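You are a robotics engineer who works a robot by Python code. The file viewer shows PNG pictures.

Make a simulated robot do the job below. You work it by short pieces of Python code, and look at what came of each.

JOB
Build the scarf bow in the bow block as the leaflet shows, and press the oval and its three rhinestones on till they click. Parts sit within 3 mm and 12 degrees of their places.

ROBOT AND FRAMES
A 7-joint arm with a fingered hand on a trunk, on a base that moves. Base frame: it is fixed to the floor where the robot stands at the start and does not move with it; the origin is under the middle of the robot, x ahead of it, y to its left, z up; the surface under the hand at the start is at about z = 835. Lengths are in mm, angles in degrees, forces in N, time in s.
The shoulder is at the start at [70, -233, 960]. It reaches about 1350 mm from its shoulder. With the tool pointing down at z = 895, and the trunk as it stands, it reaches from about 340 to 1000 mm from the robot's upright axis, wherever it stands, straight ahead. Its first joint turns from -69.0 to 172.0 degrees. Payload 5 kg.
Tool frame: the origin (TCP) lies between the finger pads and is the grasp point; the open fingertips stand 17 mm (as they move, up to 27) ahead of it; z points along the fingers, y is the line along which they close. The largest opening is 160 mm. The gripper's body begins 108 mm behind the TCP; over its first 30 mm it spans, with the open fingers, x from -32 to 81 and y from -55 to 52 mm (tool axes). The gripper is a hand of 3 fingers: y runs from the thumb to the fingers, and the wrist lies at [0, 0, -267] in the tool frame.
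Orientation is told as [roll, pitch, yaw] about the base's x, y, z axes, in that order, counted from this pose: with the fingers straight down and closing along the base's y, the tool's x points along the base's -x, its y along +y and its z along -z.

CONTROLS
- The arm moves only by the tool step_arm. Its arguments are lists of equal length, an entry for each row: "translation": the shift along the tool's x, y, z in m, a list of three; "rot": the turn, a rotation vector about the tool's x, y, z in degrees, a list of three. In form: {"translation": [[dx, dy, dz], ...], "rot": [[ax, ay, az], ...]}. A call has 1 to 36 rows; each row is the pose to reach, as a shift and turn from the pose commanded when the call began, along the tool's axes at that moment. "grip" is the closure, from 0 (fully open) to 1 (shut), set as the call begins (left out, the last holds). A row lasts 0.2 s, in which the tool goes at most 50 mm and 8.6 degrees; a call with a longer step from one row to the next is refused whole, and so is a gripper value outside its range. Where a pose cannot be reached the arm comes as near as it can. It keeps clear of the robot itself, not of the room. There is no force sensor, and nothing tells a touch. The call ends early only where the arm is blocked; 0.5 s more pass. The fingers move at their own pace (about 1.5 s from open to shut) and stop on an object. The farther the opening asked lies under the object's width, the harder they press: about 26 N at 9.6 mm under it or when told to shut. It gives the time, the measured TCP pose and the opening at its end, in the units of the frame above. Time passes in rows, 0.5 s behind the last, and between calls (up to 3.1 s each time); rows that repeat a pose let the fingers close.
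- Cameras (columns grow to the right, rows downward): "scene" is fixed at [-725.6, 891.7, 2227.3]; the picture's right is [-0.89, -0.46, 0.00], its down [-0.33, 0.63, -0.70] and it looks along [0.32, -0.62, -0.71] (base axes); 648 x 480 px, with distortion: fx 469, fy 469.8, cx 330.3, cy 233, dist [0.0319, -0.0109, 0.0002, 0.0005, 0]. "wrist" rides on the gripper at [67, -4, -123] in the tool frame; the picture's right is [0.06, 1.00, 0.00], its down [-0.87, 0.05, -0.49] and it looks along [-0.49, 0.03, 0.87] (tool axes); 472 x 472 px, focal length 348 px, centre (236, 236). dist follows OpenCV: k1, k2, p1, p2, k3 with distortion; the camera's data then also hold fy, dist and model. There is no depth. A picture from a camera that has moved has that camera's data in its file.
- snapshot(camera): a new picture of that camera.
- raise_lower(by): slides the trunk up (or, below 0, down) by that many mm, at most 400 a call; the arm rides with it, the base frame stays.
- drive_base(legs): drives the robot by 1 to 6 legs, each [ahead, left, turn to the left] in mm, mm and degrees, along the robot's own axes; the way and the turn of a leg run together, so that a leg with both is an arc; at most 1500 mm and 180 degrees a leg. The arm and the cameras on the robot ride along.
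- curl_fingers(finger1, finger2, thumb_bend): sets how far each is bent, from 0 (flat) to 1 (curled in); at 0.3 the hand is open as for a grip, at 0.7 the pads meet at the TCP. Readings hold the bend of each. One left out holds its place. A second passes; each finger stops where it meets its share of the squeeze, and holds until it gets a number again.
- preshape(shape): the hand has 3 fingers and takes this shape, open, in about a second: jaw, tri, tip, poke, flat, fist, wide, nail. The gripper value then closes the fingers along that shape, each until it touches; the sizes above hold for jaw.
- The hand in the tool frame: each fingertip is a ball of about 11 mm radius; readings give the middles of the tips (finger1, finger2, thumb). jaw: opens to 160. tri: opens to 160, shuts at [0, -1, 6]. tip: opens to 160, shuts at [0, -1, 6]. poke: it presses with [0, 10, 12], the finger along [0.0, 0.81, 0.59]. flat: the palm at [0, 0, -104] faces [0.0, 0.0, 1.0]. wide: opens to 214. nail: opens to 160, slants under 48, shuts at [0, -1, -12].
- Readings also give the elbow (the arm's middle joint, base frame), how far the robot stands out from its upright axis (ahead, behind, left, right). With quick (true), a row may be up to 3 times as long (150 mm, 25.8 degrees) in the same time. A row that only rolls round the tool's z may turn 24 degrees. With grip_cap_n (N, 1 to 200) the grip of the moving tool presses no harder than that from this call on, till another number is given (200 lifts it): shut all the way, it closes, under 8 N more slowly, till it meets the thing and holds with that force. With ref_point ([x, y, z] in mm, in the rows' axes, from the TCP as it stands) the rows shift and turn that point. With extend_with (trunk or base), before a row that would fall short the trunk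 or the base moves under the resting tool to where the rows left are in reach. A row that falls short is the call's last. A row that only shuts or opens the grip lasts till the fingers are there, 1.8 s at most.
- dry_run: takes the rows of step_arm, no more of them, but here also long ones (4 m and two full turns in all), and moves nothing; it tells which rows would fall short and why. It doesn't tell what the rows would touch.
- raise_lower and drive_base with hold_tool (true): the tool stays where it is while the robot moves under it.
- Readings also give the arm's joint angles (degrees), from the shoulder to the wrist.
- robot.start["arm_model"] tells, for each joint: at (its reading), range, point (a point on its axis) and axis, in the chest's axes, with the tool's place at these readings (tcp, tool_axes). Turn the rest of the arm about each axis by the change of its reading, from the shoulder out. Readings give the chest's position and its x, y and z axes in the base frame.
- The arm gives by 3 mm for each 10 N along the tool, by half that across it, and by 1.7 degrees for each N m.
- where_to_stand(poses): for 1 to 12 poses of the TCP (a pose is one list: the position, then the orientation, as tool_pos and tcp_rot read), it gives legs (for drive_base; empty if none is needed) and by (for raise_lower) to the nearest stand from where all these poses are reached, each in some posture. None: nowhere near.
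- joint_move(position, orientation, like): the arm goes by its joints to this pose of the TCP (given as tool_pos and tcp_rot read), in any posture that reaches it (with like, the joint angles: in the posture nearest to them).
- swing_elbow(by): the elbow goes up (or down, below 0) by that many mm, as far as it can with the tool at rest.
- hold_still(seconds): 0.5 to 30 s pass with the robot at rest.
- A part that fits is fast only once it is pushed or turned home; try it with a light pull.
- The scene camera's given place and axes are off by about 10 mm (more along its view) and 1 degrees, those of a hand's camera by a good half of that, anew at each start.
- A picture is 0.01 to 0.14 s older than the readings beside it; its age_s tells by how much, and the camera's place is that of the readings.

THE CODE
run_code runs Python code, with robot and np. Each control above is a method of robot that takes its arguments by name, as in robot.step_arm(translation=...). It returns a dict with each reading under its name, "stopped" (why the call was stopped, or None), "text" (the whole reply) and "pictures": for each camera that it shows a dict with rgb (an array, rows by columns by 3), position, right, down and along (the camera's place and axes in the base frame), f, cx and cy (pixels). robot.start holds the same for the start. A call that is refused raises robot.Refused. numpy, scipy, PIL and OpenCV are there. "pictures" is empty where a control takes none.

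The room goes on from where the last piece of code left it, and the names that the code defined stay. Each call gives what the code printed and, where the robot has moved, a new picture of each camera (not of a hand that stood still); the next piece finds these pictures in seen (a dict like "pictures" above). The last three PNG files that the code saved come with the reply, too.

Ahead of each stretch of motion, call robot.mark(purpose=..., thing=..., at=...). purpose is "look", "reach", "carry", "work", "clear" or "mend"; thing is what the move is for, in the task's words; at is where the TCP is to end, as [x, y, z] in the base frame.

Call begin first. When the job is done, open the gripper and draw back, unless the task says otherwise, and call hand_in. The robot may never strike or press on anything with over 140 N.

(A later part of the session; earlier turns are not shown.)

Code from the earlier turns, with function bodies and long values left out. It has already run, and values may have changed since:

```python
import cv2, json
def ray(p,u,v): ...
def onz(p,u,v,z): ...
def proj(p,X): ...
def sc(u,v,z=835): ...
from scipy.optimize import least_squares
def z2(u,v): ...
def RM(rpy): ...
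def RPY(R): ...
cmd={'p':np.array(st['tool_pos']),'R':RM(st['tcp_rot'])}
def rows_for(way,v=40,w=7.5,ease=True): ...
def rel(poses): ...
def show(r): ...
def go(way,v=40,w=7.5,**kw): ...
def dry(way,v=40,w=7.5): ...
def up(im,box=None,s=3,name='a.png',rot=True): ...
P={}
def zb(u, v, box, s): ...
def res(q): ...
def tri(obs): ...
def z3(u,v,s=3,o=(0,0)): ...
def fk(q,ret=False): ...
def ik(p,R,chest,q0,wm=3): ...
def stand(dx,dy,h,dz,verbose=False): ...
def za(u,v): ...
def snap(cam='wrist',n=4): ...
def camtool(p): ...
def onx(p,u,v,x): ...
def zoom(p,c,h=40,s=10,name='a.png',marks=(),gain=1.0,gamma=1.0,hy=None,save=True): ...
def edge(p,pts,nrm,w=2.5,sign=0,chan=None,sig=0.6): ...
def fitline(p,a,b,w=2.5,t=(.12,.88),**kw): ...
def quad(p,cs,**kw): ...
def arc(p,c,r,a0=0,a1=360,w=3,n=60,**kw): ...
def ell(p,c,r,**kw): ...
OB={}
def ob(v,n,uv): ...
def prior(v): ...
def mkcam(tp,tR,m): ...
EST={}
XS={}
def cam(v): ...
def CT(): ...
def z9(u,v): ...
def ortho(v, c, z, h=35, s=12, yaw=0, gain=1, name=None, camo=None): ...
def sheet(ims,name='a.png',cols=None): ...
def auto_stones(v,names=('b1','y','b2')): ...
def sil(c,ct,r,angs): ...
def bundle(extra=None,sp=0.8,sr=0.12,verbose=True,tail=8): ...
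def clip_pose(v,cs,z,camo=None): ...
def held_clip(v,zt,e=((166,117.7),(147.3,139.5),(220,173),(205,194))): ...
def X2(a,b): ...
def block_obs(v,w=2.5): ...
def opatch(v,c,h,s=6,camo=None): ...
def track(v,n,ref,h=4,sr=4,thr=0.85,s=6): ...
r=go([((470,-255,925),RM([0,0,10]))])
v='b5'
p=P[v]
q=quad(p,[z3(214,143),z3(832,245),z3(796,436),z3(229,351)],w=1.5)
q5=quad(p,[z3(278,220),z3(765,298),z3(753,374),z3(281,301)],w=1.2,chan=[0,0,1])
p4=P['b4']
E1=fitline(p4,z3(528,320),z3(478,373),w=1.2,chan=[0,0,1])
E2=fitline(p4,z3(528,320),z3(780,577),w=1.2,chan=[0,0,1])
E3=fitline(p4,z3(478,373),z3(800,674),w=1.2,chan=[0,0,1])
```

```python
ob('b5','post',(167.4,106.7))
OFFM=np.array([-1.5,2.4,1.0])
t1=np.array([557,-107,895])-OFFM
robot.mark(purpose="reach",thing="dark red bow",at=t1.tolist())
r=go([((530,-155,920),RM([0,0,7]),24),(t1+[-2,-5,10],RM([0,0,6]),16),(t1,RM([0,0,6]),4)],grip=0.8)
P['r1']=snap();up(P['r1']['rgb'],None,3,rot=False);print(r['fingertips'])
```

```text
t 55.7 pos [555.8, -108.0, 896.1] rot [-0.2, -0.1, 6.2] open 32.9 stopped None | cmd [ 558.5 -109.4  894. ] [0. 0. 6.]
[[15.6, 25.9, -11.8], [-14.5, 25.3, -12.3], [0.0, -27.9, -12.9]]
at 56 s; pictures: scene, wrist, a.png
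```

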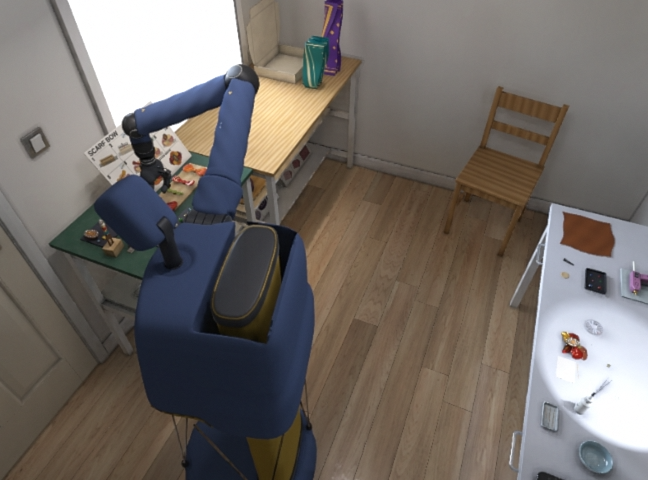

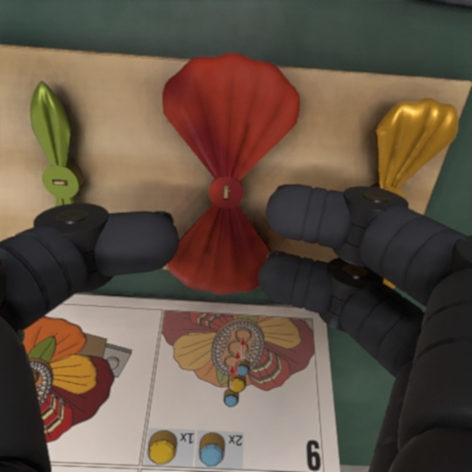

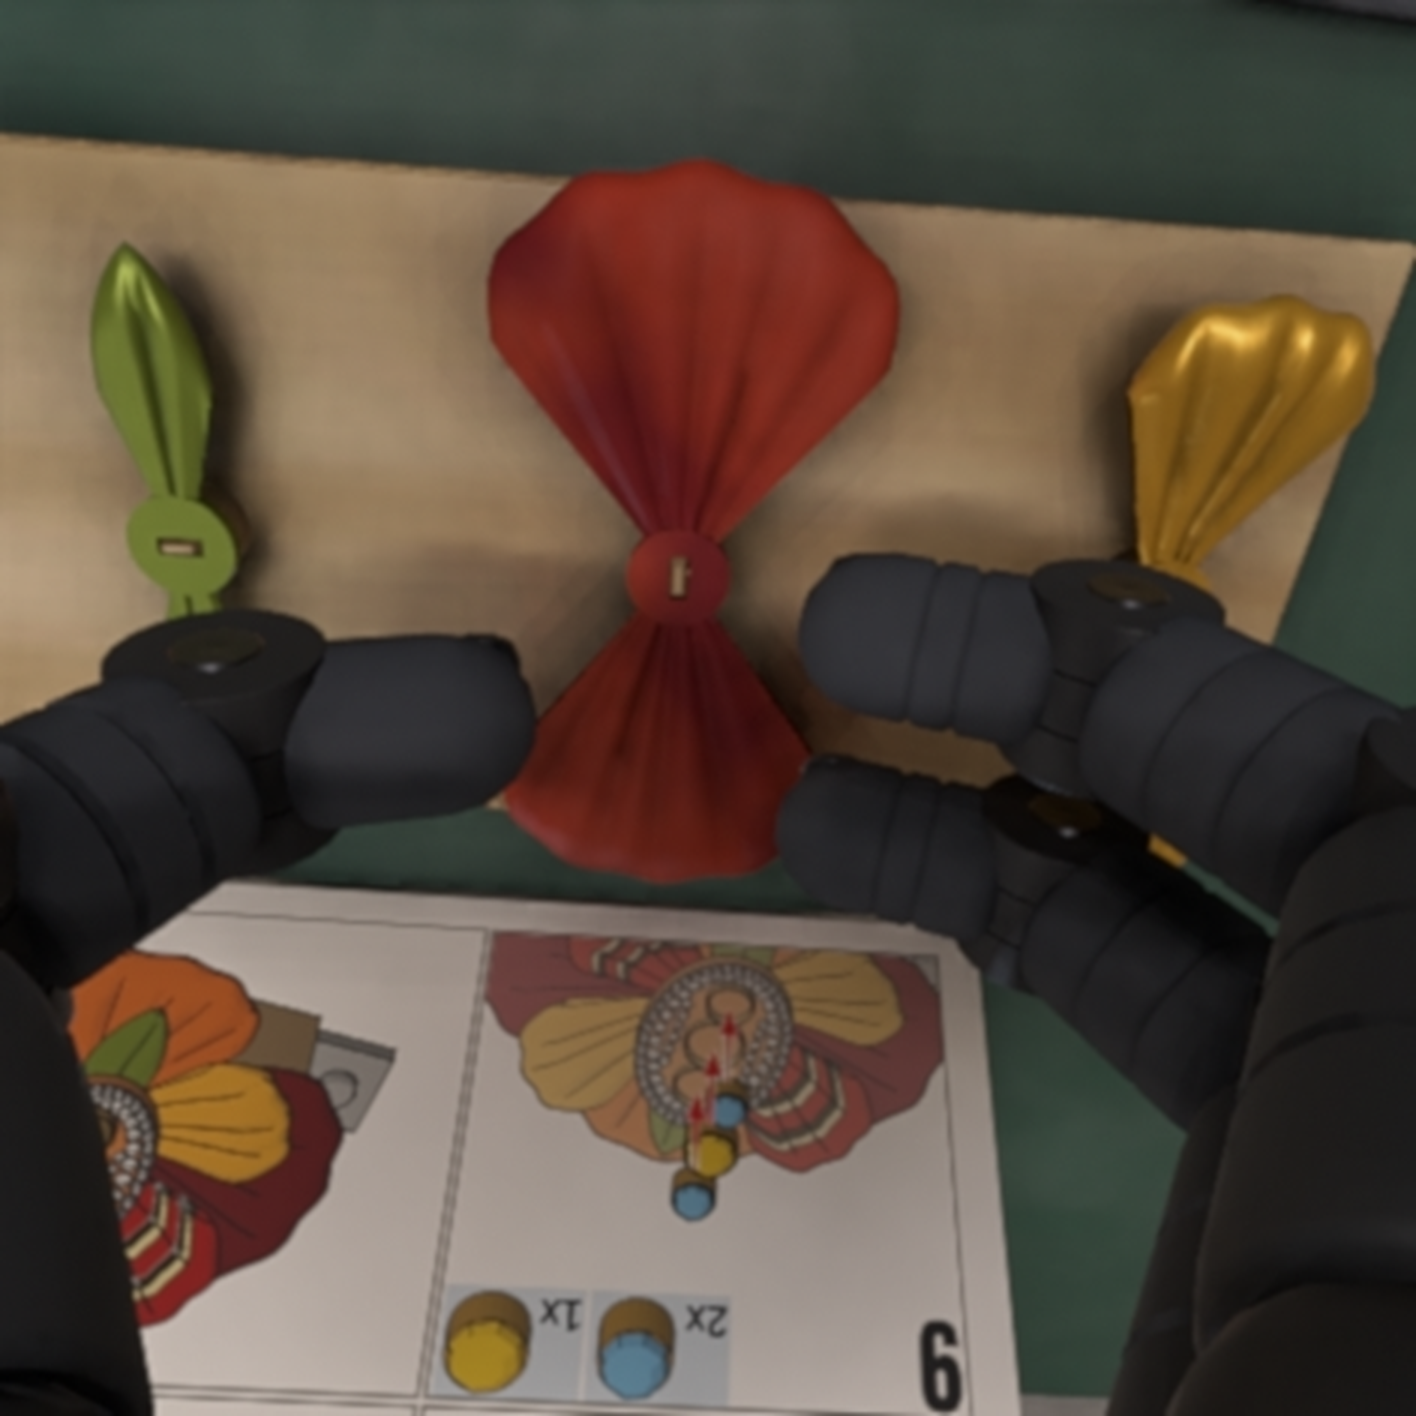

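```python
v='r1'
ob(v,'rhub',z3(679,577));ob(v,'ghub',z3(180,548));ob(v,'gtip2',z3(124,242));ob(v,'grid2',z3(487,931))
bundle(tail=1)
for n in('ghub','rhub','gtip2'): print(n,XS[n])
sheet([zoom(P[v],(226,192),26,13,save=False,gain=1.5),zoom(P[v],(62,182),26,13,save=False,gain=1.5)])
sheet([ortho(v,XS['rhub']+[-22,0,0],855,42,8,6,1.4) for v in('r1','b4','b5','blk1')],'b.png',2)
```

```text
mount [ 2.55  4.37 -4.97 -0.07  0.43  0.24 -0.02] +- [0.39 0.41 0.48 0.11 0.1  0.07 0.1 ] cost 77.4
tabc [817.04 263.09 833.06] max err 1.3 hi
r1 est-cmd [-1.66  1.69  2.11] [-0.24 -0.14  0.23]
ghub [ 566.3  -191.15  855.4 ]
rhub [ 557.26 -106.38  855.5 ]
gtip2 [ 518.5  -195.85  854.75]
at 56 s; pictures: a.png, b.png
```

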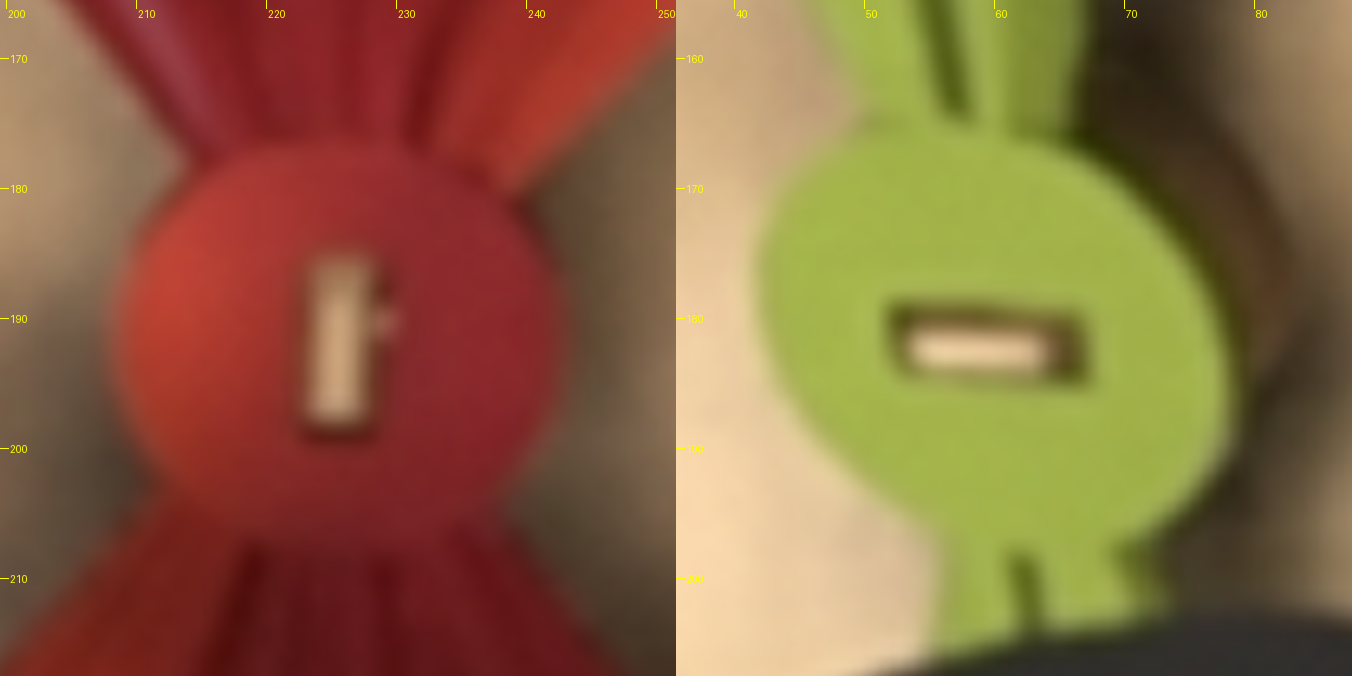

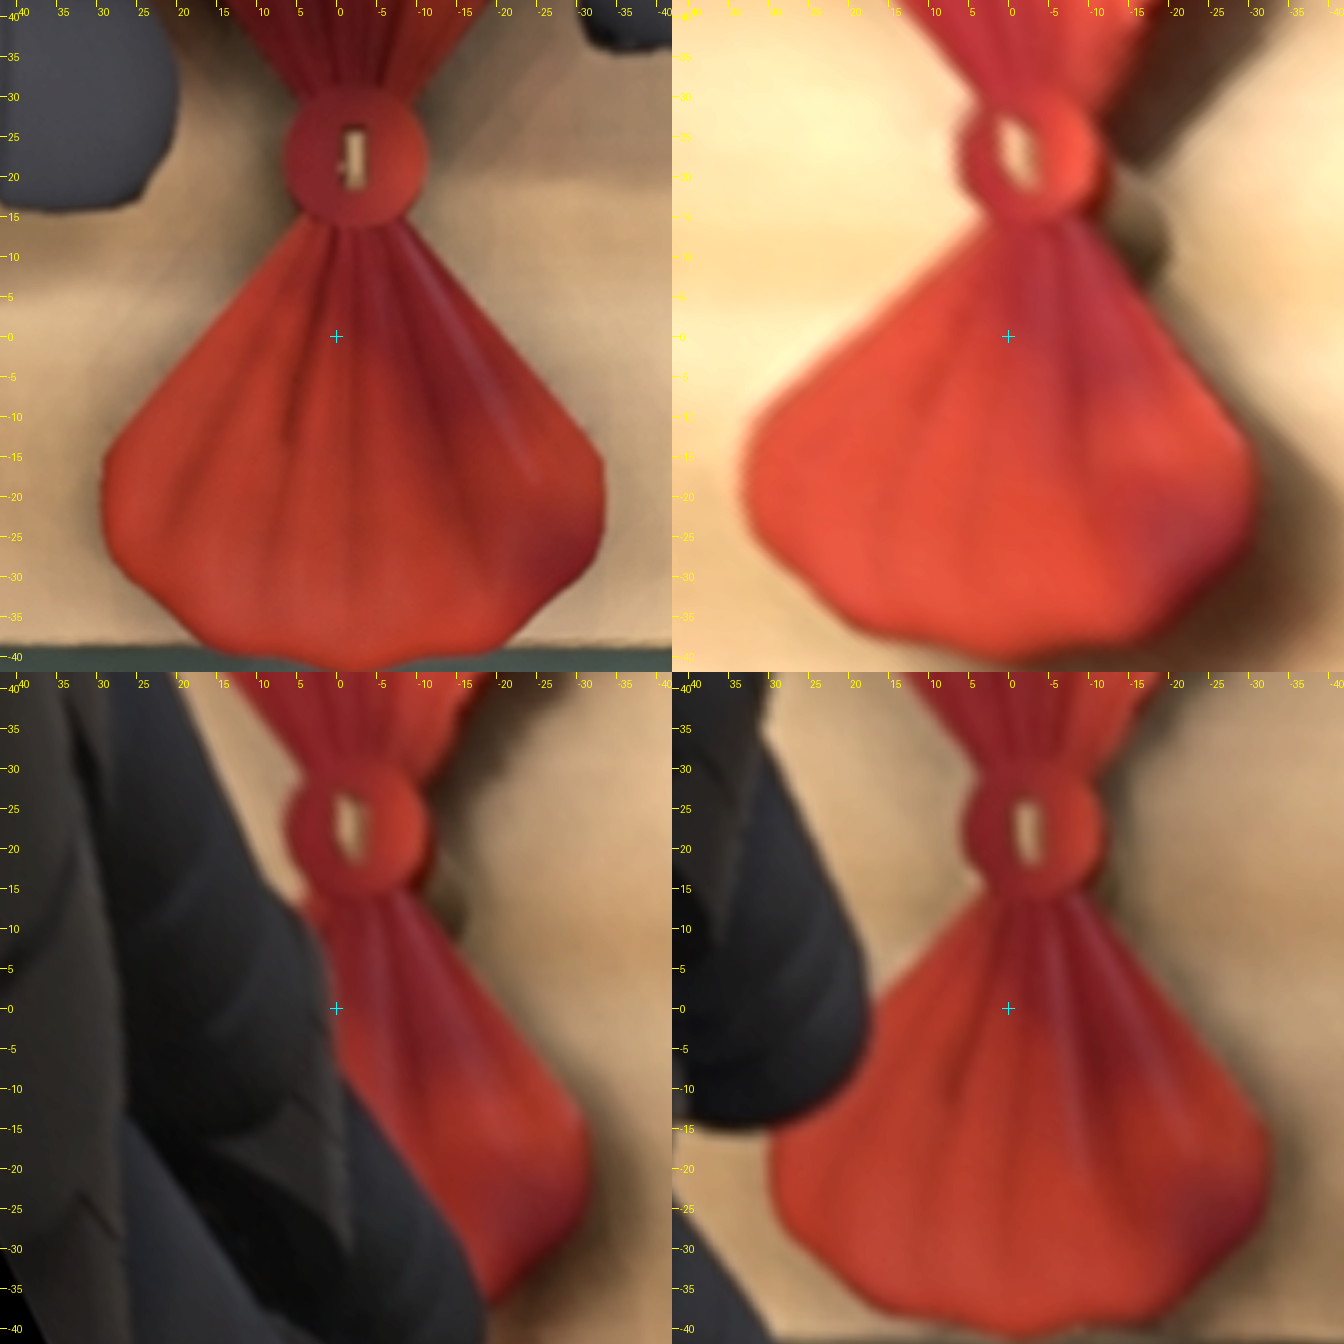

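```python
C=CT()
A=zoom(P['r1'],(155,228),28,12,save=False,gain=2.5);B=zoom(P['b4'],(158,210),28,12,save=False,gain=2.5)
A2=zoom(P['r1'],(278,262),28,12,save=False,gain=2.5);B2=zoom(P['b4'],(275,245),28,12,save=False,gain=2.5)
sheet([A,B,A2,B2],cols=2)
for h in (10,11,12,13,14):
    Jn=onx(C,*z3(214,648),h);Jt=onx(C,*z3(336,648),h)
    Bn=np.array([0,-28.0,-12.7]);Bt=np.array([0,-28,4.8])
    print(h,Jn,Jt,np.linalg.norm((Jn-Bn)[1:]),np.linalg.norm((Jt-Bt)[1:]),np.degrees(np.arctan2(*(Bn-Jn)[1:])),np.degrees(np.arctan2(*(Bt-Jt)[1:])))
for x in (4,5,6,7,8): print(x,onx(C,170.7,213.5,x)-[0,-28,-12.7],onx(C,269.5,252.5,x-15)-[-15,25.8,-12])
```

```text
10 [ 10.   -54.21 -14.74] [ 10.   -40.15 -13.13] 26.289977009483618 21.664305397479854 85.53920453801403 34.12173959901633
11 [ 11.   -53.28 -16.66] [ 11.   -39.46 -15.08] 25.592102226598918 22.945015952055996 81.10026751787537 29.97305114889777
12 [ 12.   -52.36 -18.57] [ 12.   -38.77 -17.02] 25.055843875503946 24.333022193508715 76.44221776212832 26.280039074667435
13 [ 13.   -51.43 -20.49] [ 13.   -38.08 -18.96] 24.691734223622202 25.81102021316331 71.61391919605414 22.997569095882163
14 [ 14.  -50.5 -22.4] [ 14.   -37.39 -20.9 ] 24.507447364949925 27.364432081878046 66.67731391291477 20.079063011788424
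4 [ 4.    6.74 15.89] [ 4.   -4.15 12.14]
5 [ 5.    7.07 13.88] [ 5.   -4.41 10.54]
6 [ 6.    7.41 11.87] [ 6.   -4.67  8.94]
7 [7.   7.75 9.86] [ 7.   -4.93  7.34]
8 [8.   8.09 7.84] [ 8.   -5.19  5.74]
at 56 s; pictures: a.png
```

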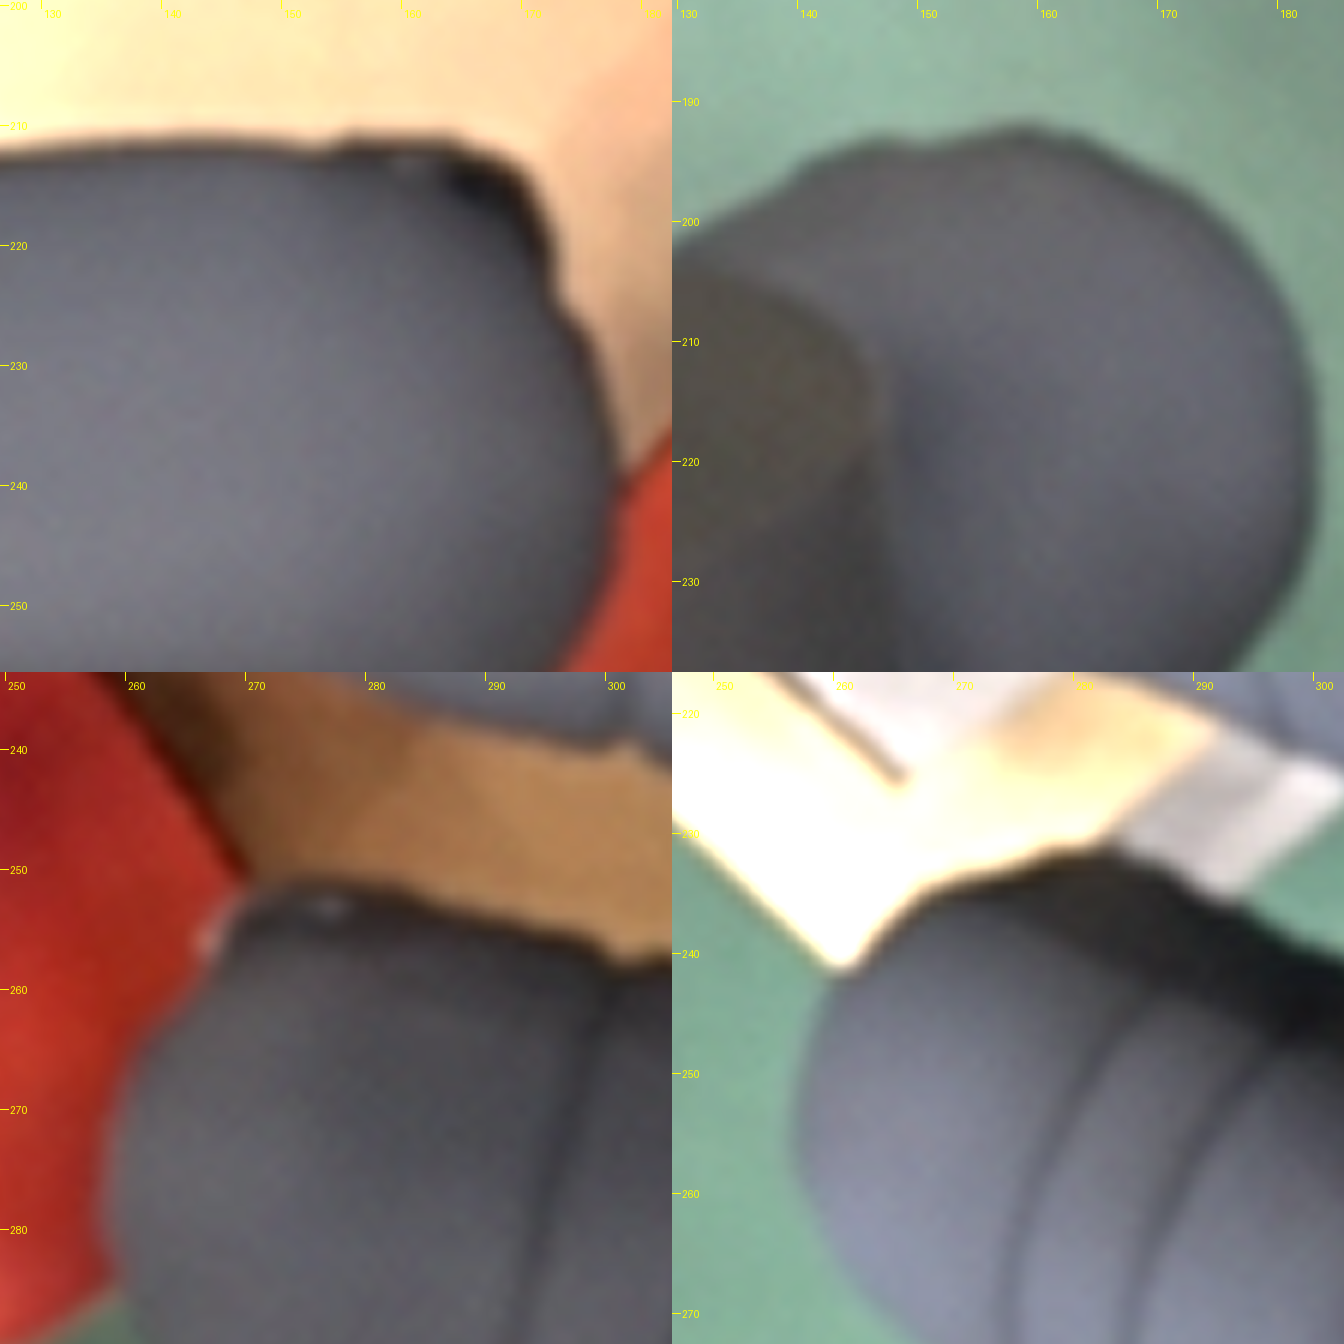

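```python
off=EST['r1'][0]-P['r1']['cmd'][0]
Rg=RM([0,0,5.8]);hub=XS['rhub'].copy()
tg=hub-Rg@[0,-3.5,0];tg[2]=844.5;tg=tg-off;print(tg)
robot.mark(purpose="reach",thing="dark red bow",at=tg.tolist())
r=go([(tg+[0,0,22],Rg,12),(tg+[0,0,4],Rg,6),(tg,Rg,2)],grip=0.77)
P['r2']=snap();up(P['r2']['rgb'],None,3,rot=False);print(r['fingertips'],r['chest axes'])
```

```text
[ 558.56 -104.6   842.39]
t 57.6 pos [557.8, -103.2, 841.9] rot [-0.2, 0.0, 5.7] open 35.1 stopped None | cmd [ 558.56 -104.6   842.39] [0.  0.  5.8]
[[15.0, 28.7, -12.2], [-14.6, 29.2, -11.9], [0.0, -30.4, -13.2]] [[0.9491, 0.3148, -0.0021], [-0.3148, 0.9491, 0.0063], [0.004, -0.0054, 1.0]]
at 58 s; pictures: scene, wrist, a.png
```

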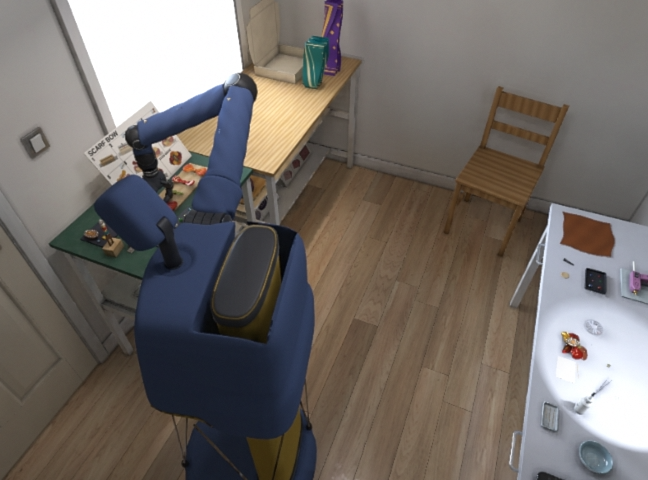

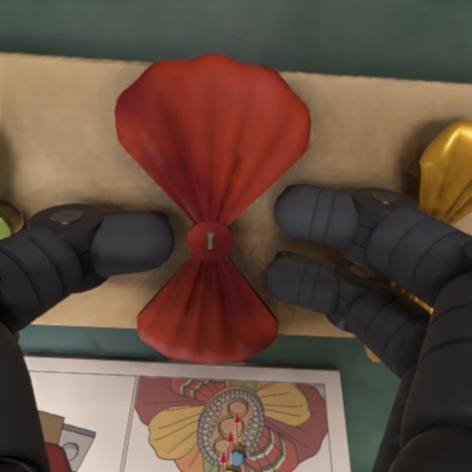

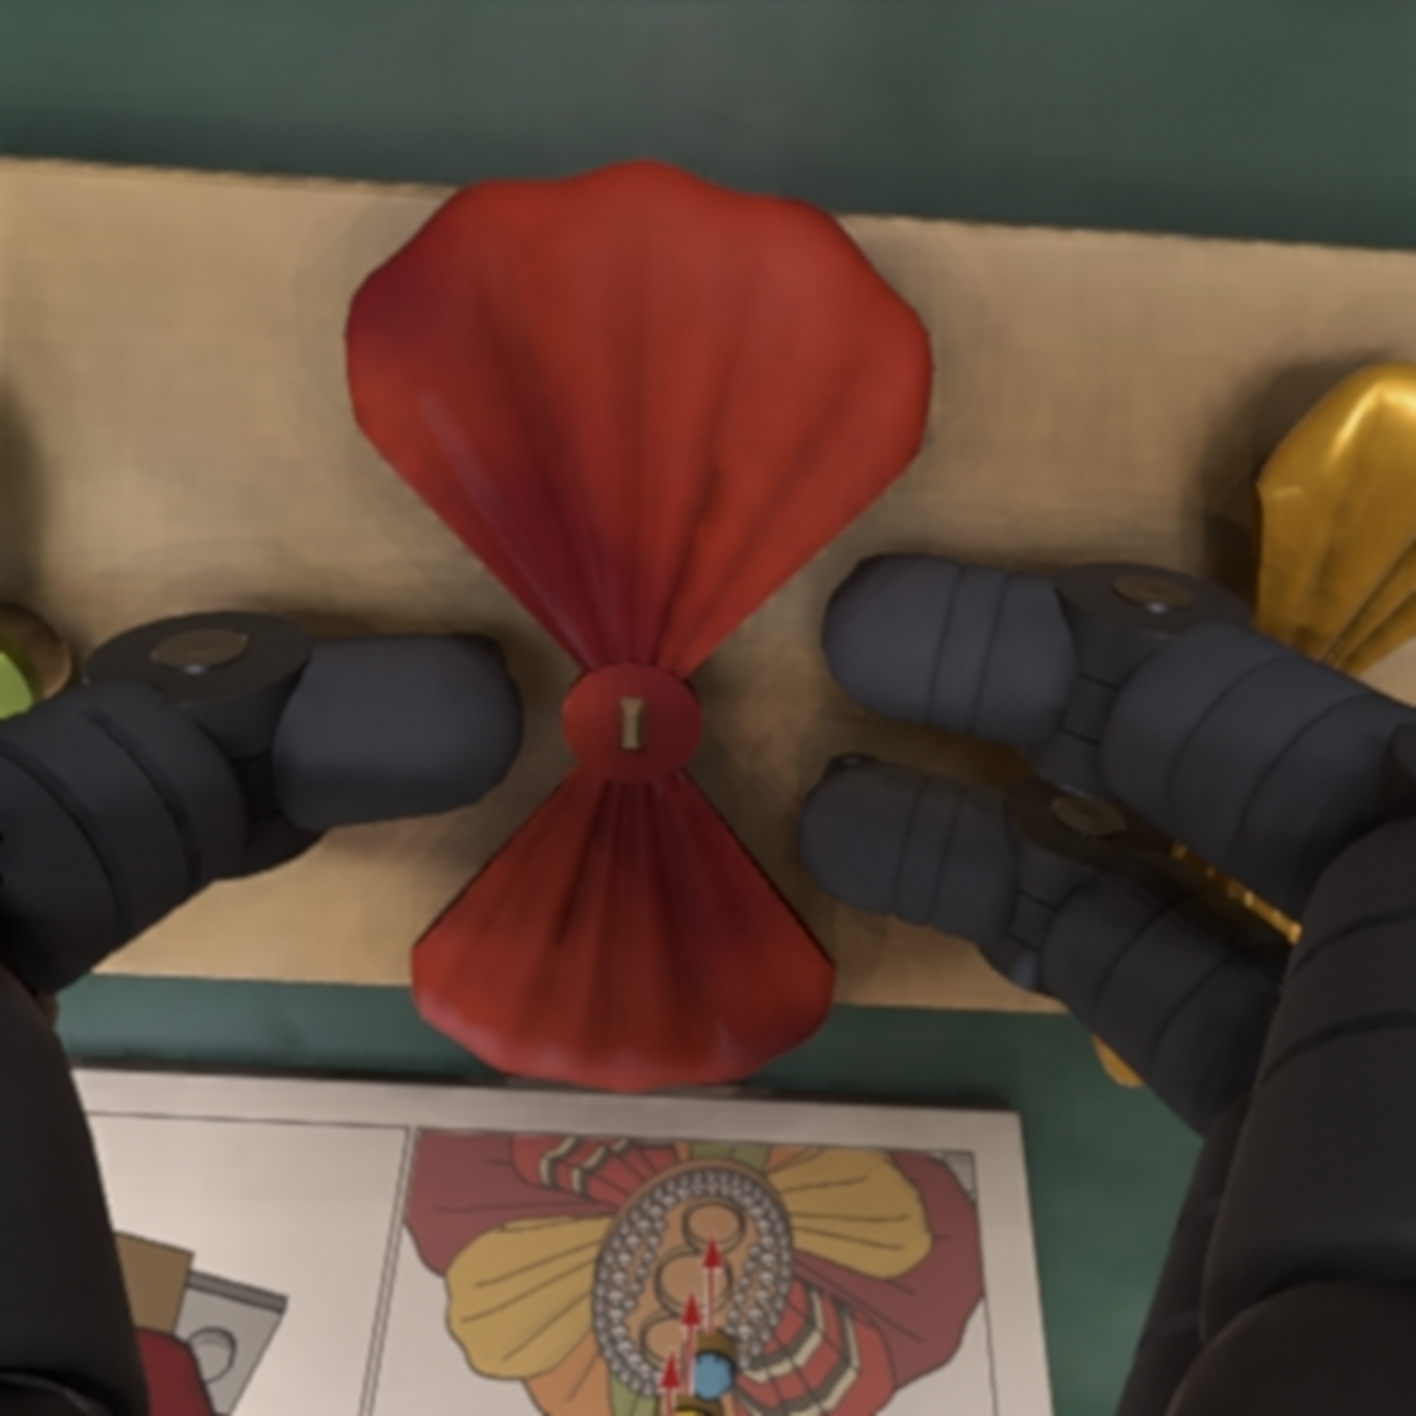

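```python
def circ3d(v,c,r,arcs,Rmm=9.0,z=None,camo=None,w=2.5,**kw):
    """fit a horizontal circle to edge points; returns centre in the frame of camo"""
    cm=camo or CT()
    q=np.vstack([arc(P[v],c,r,a0,a1,w=w,n=25,**kw) for a0,a1 in arcs])
    o=cm['position'];D=np.array([ray(cm,*x)[1] for x in q])
    def f(x):
        X=o+D*((x[2]-o[2])/D[:,2])[:,None];return np.linalg.norm(X[:,:2]-x[:2],axis=1)-(Rmm if z is None else x[3])
    d=ray(cm,*c)[1];x0=o+d*Rmm*348.5/r
    if z is None: s=least_squares(f,x0,loss='soft_l1',f_scale=.1);return s.x,q,np.std(s.fun)
    s=least_squares(lambda y:f([y[0],y[1],z,y[2]]),[x0[0],x0[1],Rmm],loss='soft_l1',f_scale=.1);return s.x,q,np.std(s.fun)
v='r2'
ob(v,'rhub',z3(632,724));ob(v,'grid2',z3(410,1129));ob(v,'leafBL',z3(1019,1112))
bundle(tail=2)
print('hub in tool',EST[v][1].T@(XS['rhub']-EST[v][0]),XS['rhub'])
x,q,sd=circ3d(v,z3(632,723),22.8,[(-35,35),(145,215)]);print(x,sd)
x1,q1,sd=circ3d('r1',z3(679,577),17.2,[(-35,35),(145,215)],camo=cam('r1'),z=855.5);print(x1,sd)
zoom(P[v],(210,241),34,14,marks=q,gain=1.8);
```

```text
mount [ 2.6   4.4  -5.01 -0.08  0.41  0.23 -0.01] +- [0.38 0.4  0.48 0.11 0.1  0.07 0.1 ] cost 79.6
tabc [816.99 263.08 833.12] max err 1.3 hi
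r1 est-cmd [-1.64  1.44  1.86] [-0.24 -0.12  0.23]
r2 est-cmd [-0.93  1.66  0.89] [-0.25 -0.04 -0.07]
hub in tool [  0.9   -3.75 -12.45] [ 557.1  -106.7   855.75]
[  0.61  -3.85 -12.23] 0.09330676237826065
[ 557.43 -106.81    8.99] 0.1288939409696313
a.png origin (176, 207) scale 14
at 58 s; pictures: a.png
```

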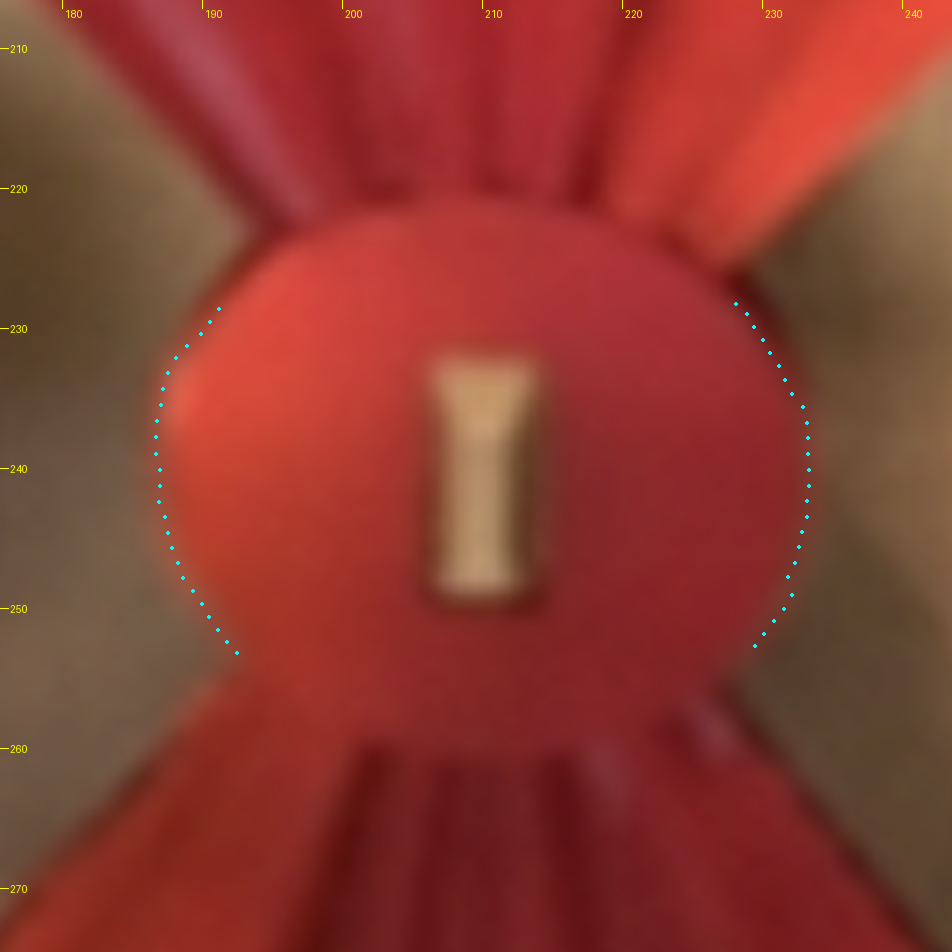

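```python
tg=cmd['p']+Rg@[0.6,0,0]
r=go([(tg,Rg)],grip=1,grip_cap_n=6);print(r['fingertips'])
P['r3']=snap();zoom(P['r3'],(220,220),130,4,hy=150,gain=1.4);
```

```text
t 59.1 pos [555.7, -104.5, 844.1] rot [-0.2, -0.1, 5.6] open 21.1 stopped None | cmd [ 557.97 -104.66  842.39] [0.  0.  5.8]
[[15.6, 20.3, -12.0], [-15.3, 20.3, -12.0], [0.0, -22.7, -14.7]]
a.png origin (90, 70) scale 4
at 59 s; pictures: scene, wrist, a.png
```

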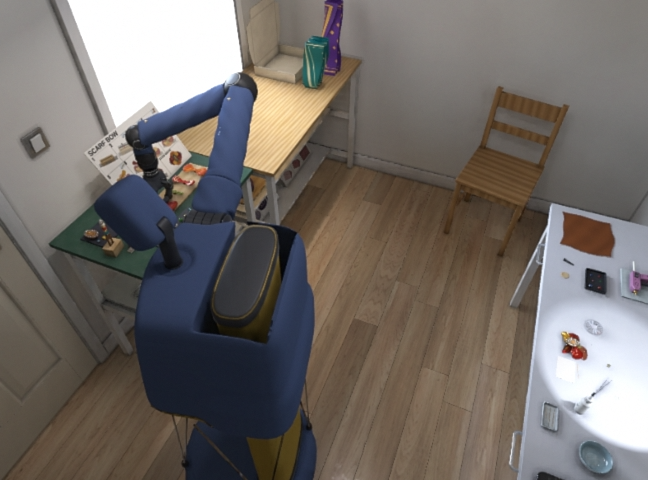

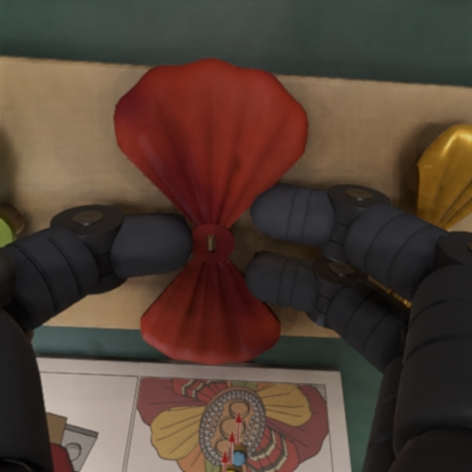

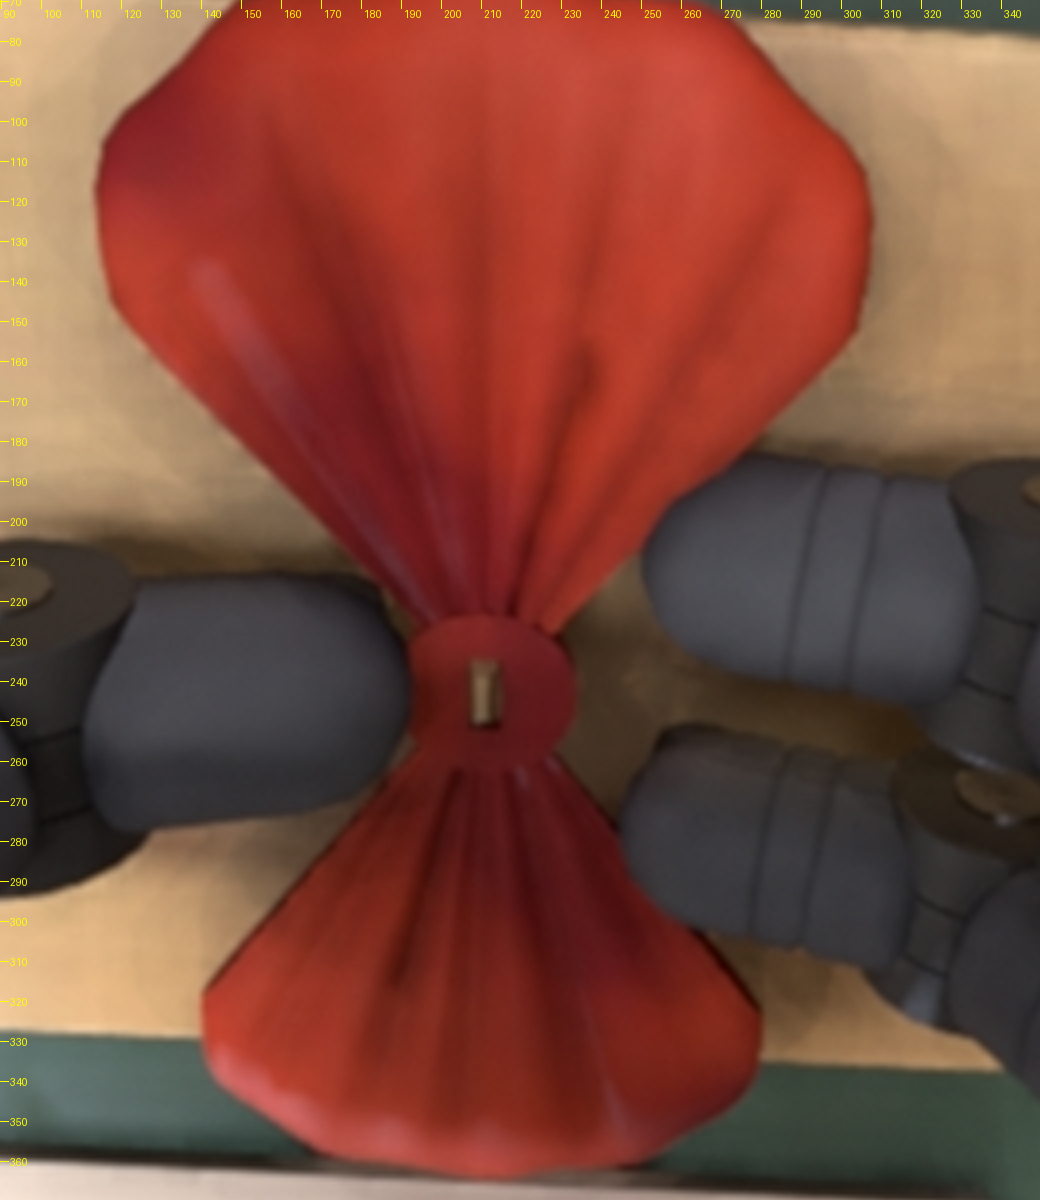

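```python
robot.mark(purpose="carry",thing="dark red bow",at=(tg+[0,0,8]).tolist())
r=go([(tg+[0,0,8],Rg,3)]);print(r['fingertips'])
P['r4']=snap();sheet([zoom(P[v],(220,220),115,3,hy=170,gain=1.4,save=False) for v in('r3','r4')])
```

```text
t 60.0 pos [555.8, -103.2, 852.8] rot [-0.2, -0.2, 5.6] open 20.4 stopped None | cmd [ 557.97 -104.66  850.39] [0.  0.  5.8]
[[15.6, 20.3, -12.0], [-15.3, 20.3, -12.0], [0.0, -23.1, -13.1]]
at 60 s; pictures: scene, wrist, a.png
```

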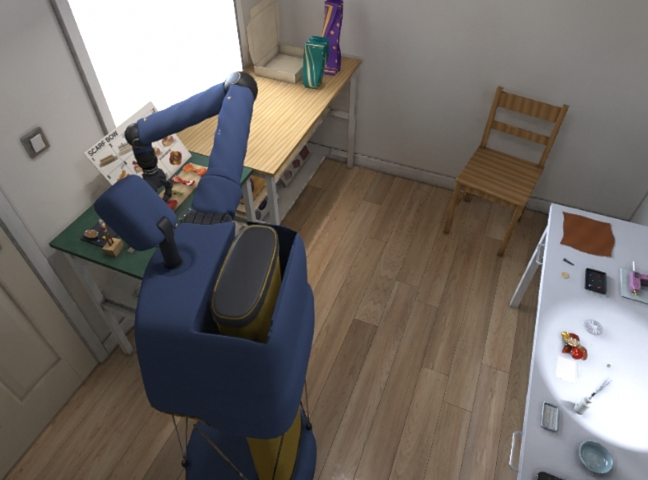

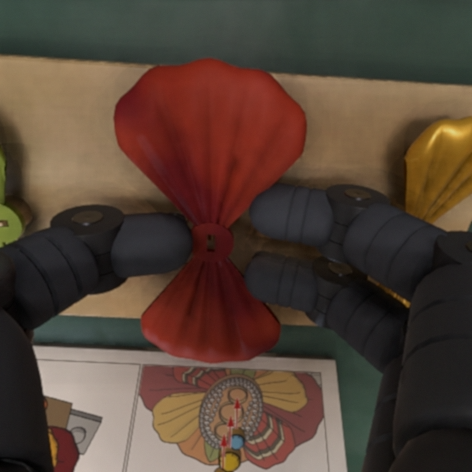

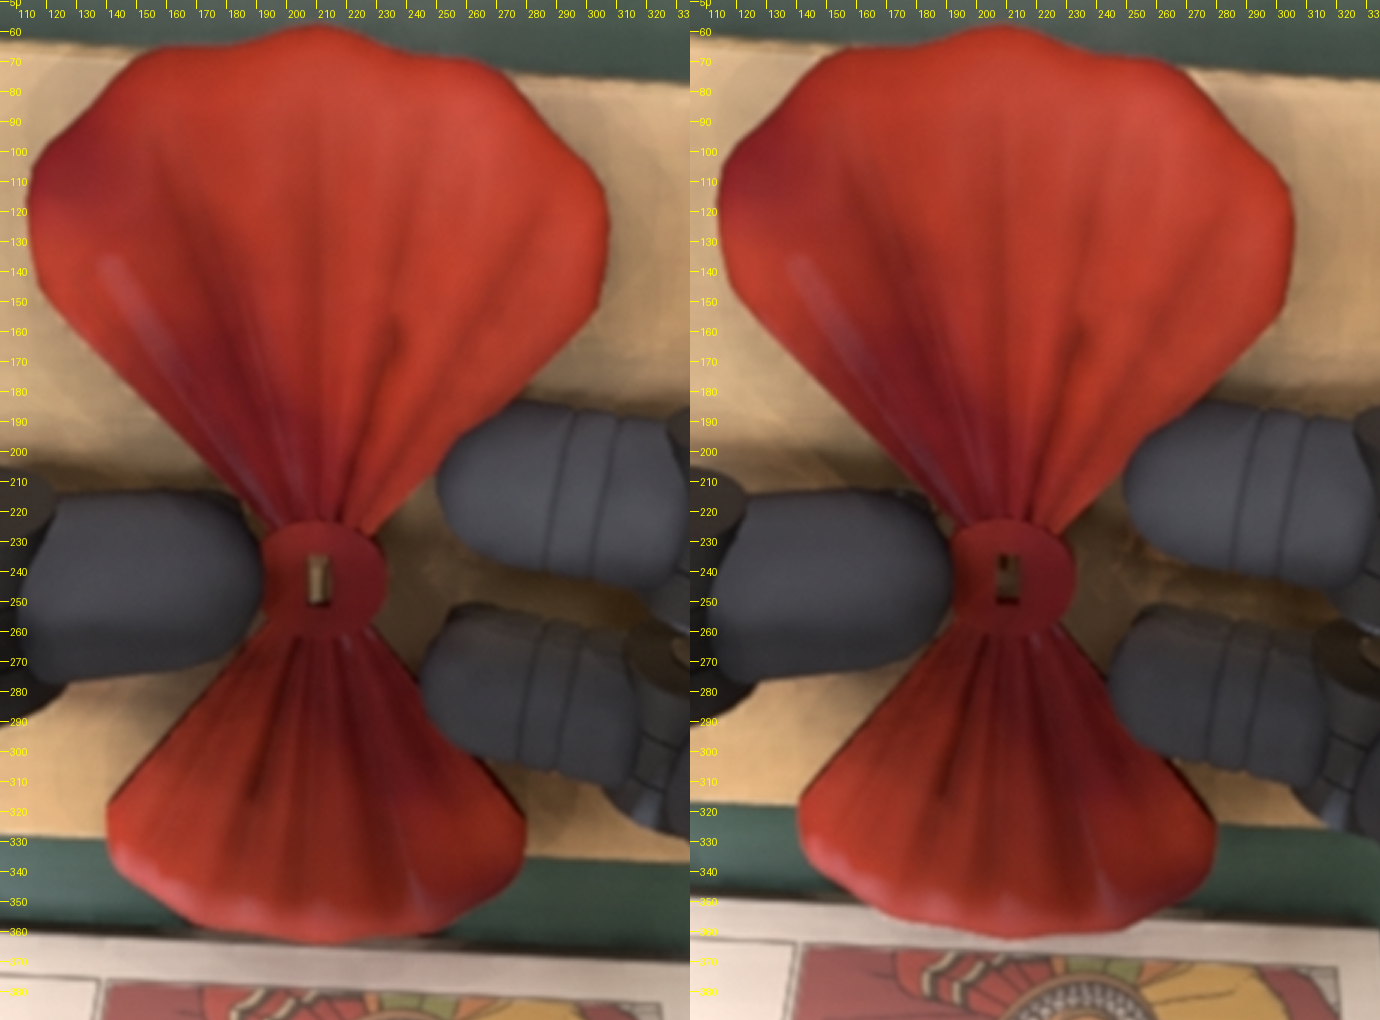

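```python
C=CT()
x,q,sd=circ3d('r4',(210.5,242),22.8,[(-35,35),(60,120),(240,300)],w=1.8);print(x,sd)
HS=onz(C,210.5,242.4,-11.9);print(HS)
tA,tB=onz(C,209,57.7,-13),onz(C,211,362.5,-13);print(tA,tB,np.degrees(np.arctan2(*(tA-tB)[1::-1])))
print(XS['post'],(XS['cl0']+XS['cl2'])/2,np.degrees(np.arctan2(*(XS['cl2']-XS['cl3'])[1::-1])))
POST=np.array([433.6,-285.7,885.3]);OFFB=np.array([-1.5,2.4,1.4])
Rb=RM([0,0,94.6+1.0]);tb=POST-Rb@HS;tb[2]=POST[2]+2+12-11.9;tb=tb-OFFB;print(tb)
way=[(tg+[0,0,35],Rg,14),((530,-160,905),RM([0,0,30]),30),((452,-265,905),RM([0,0,88]),30),(tb+[0,0,8],Rb,14),(tb,Rb,4)]
d=dry(way)
if 'every row' in d['text']:
    robot.mark(purpose="carry",thing="dark red bow",at=tb.tolist())
    r=go(way);print(r['fingertips'])
    P['r5']=snap();up(P['r5']['rgb'],None,3,rot=False)
```

```text
[  5.81  -4.26 -22.1 ] 0.2754567231301294
[ -0.13  -3.71 -11.9 ]
[ 63.89  -5.73 -13.  ] [-66.44  -1.71 -13.  ] -1.7646992058886901
[ 433.48 -285.97  887.23] [ 433.17 -285.87  867.57] 94.59755278621282
[ 431.42 -288.59  886.  ]
every row is in reach
fingertips at the last pose, as now bent (base frame): [[411.0, -304.0, 900.0], [408.0, -274.0, 899.0], [453.0, -284.0, 901.0]]
t 64.2 pos [428.6, -286.5, 888.1] rot [0.0, 0.0, 95.2] open 20.1 stopped None | cmd [ 431.42 -288.59  886.  ] [ 0.   0.  95.6]
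[[15.6, 20.3, -12.0], [-15.3, 20.3, -12.0], [0.0, -23.1, -13.1]]
at 64 s; pictures: scene, wrist, a.png
```

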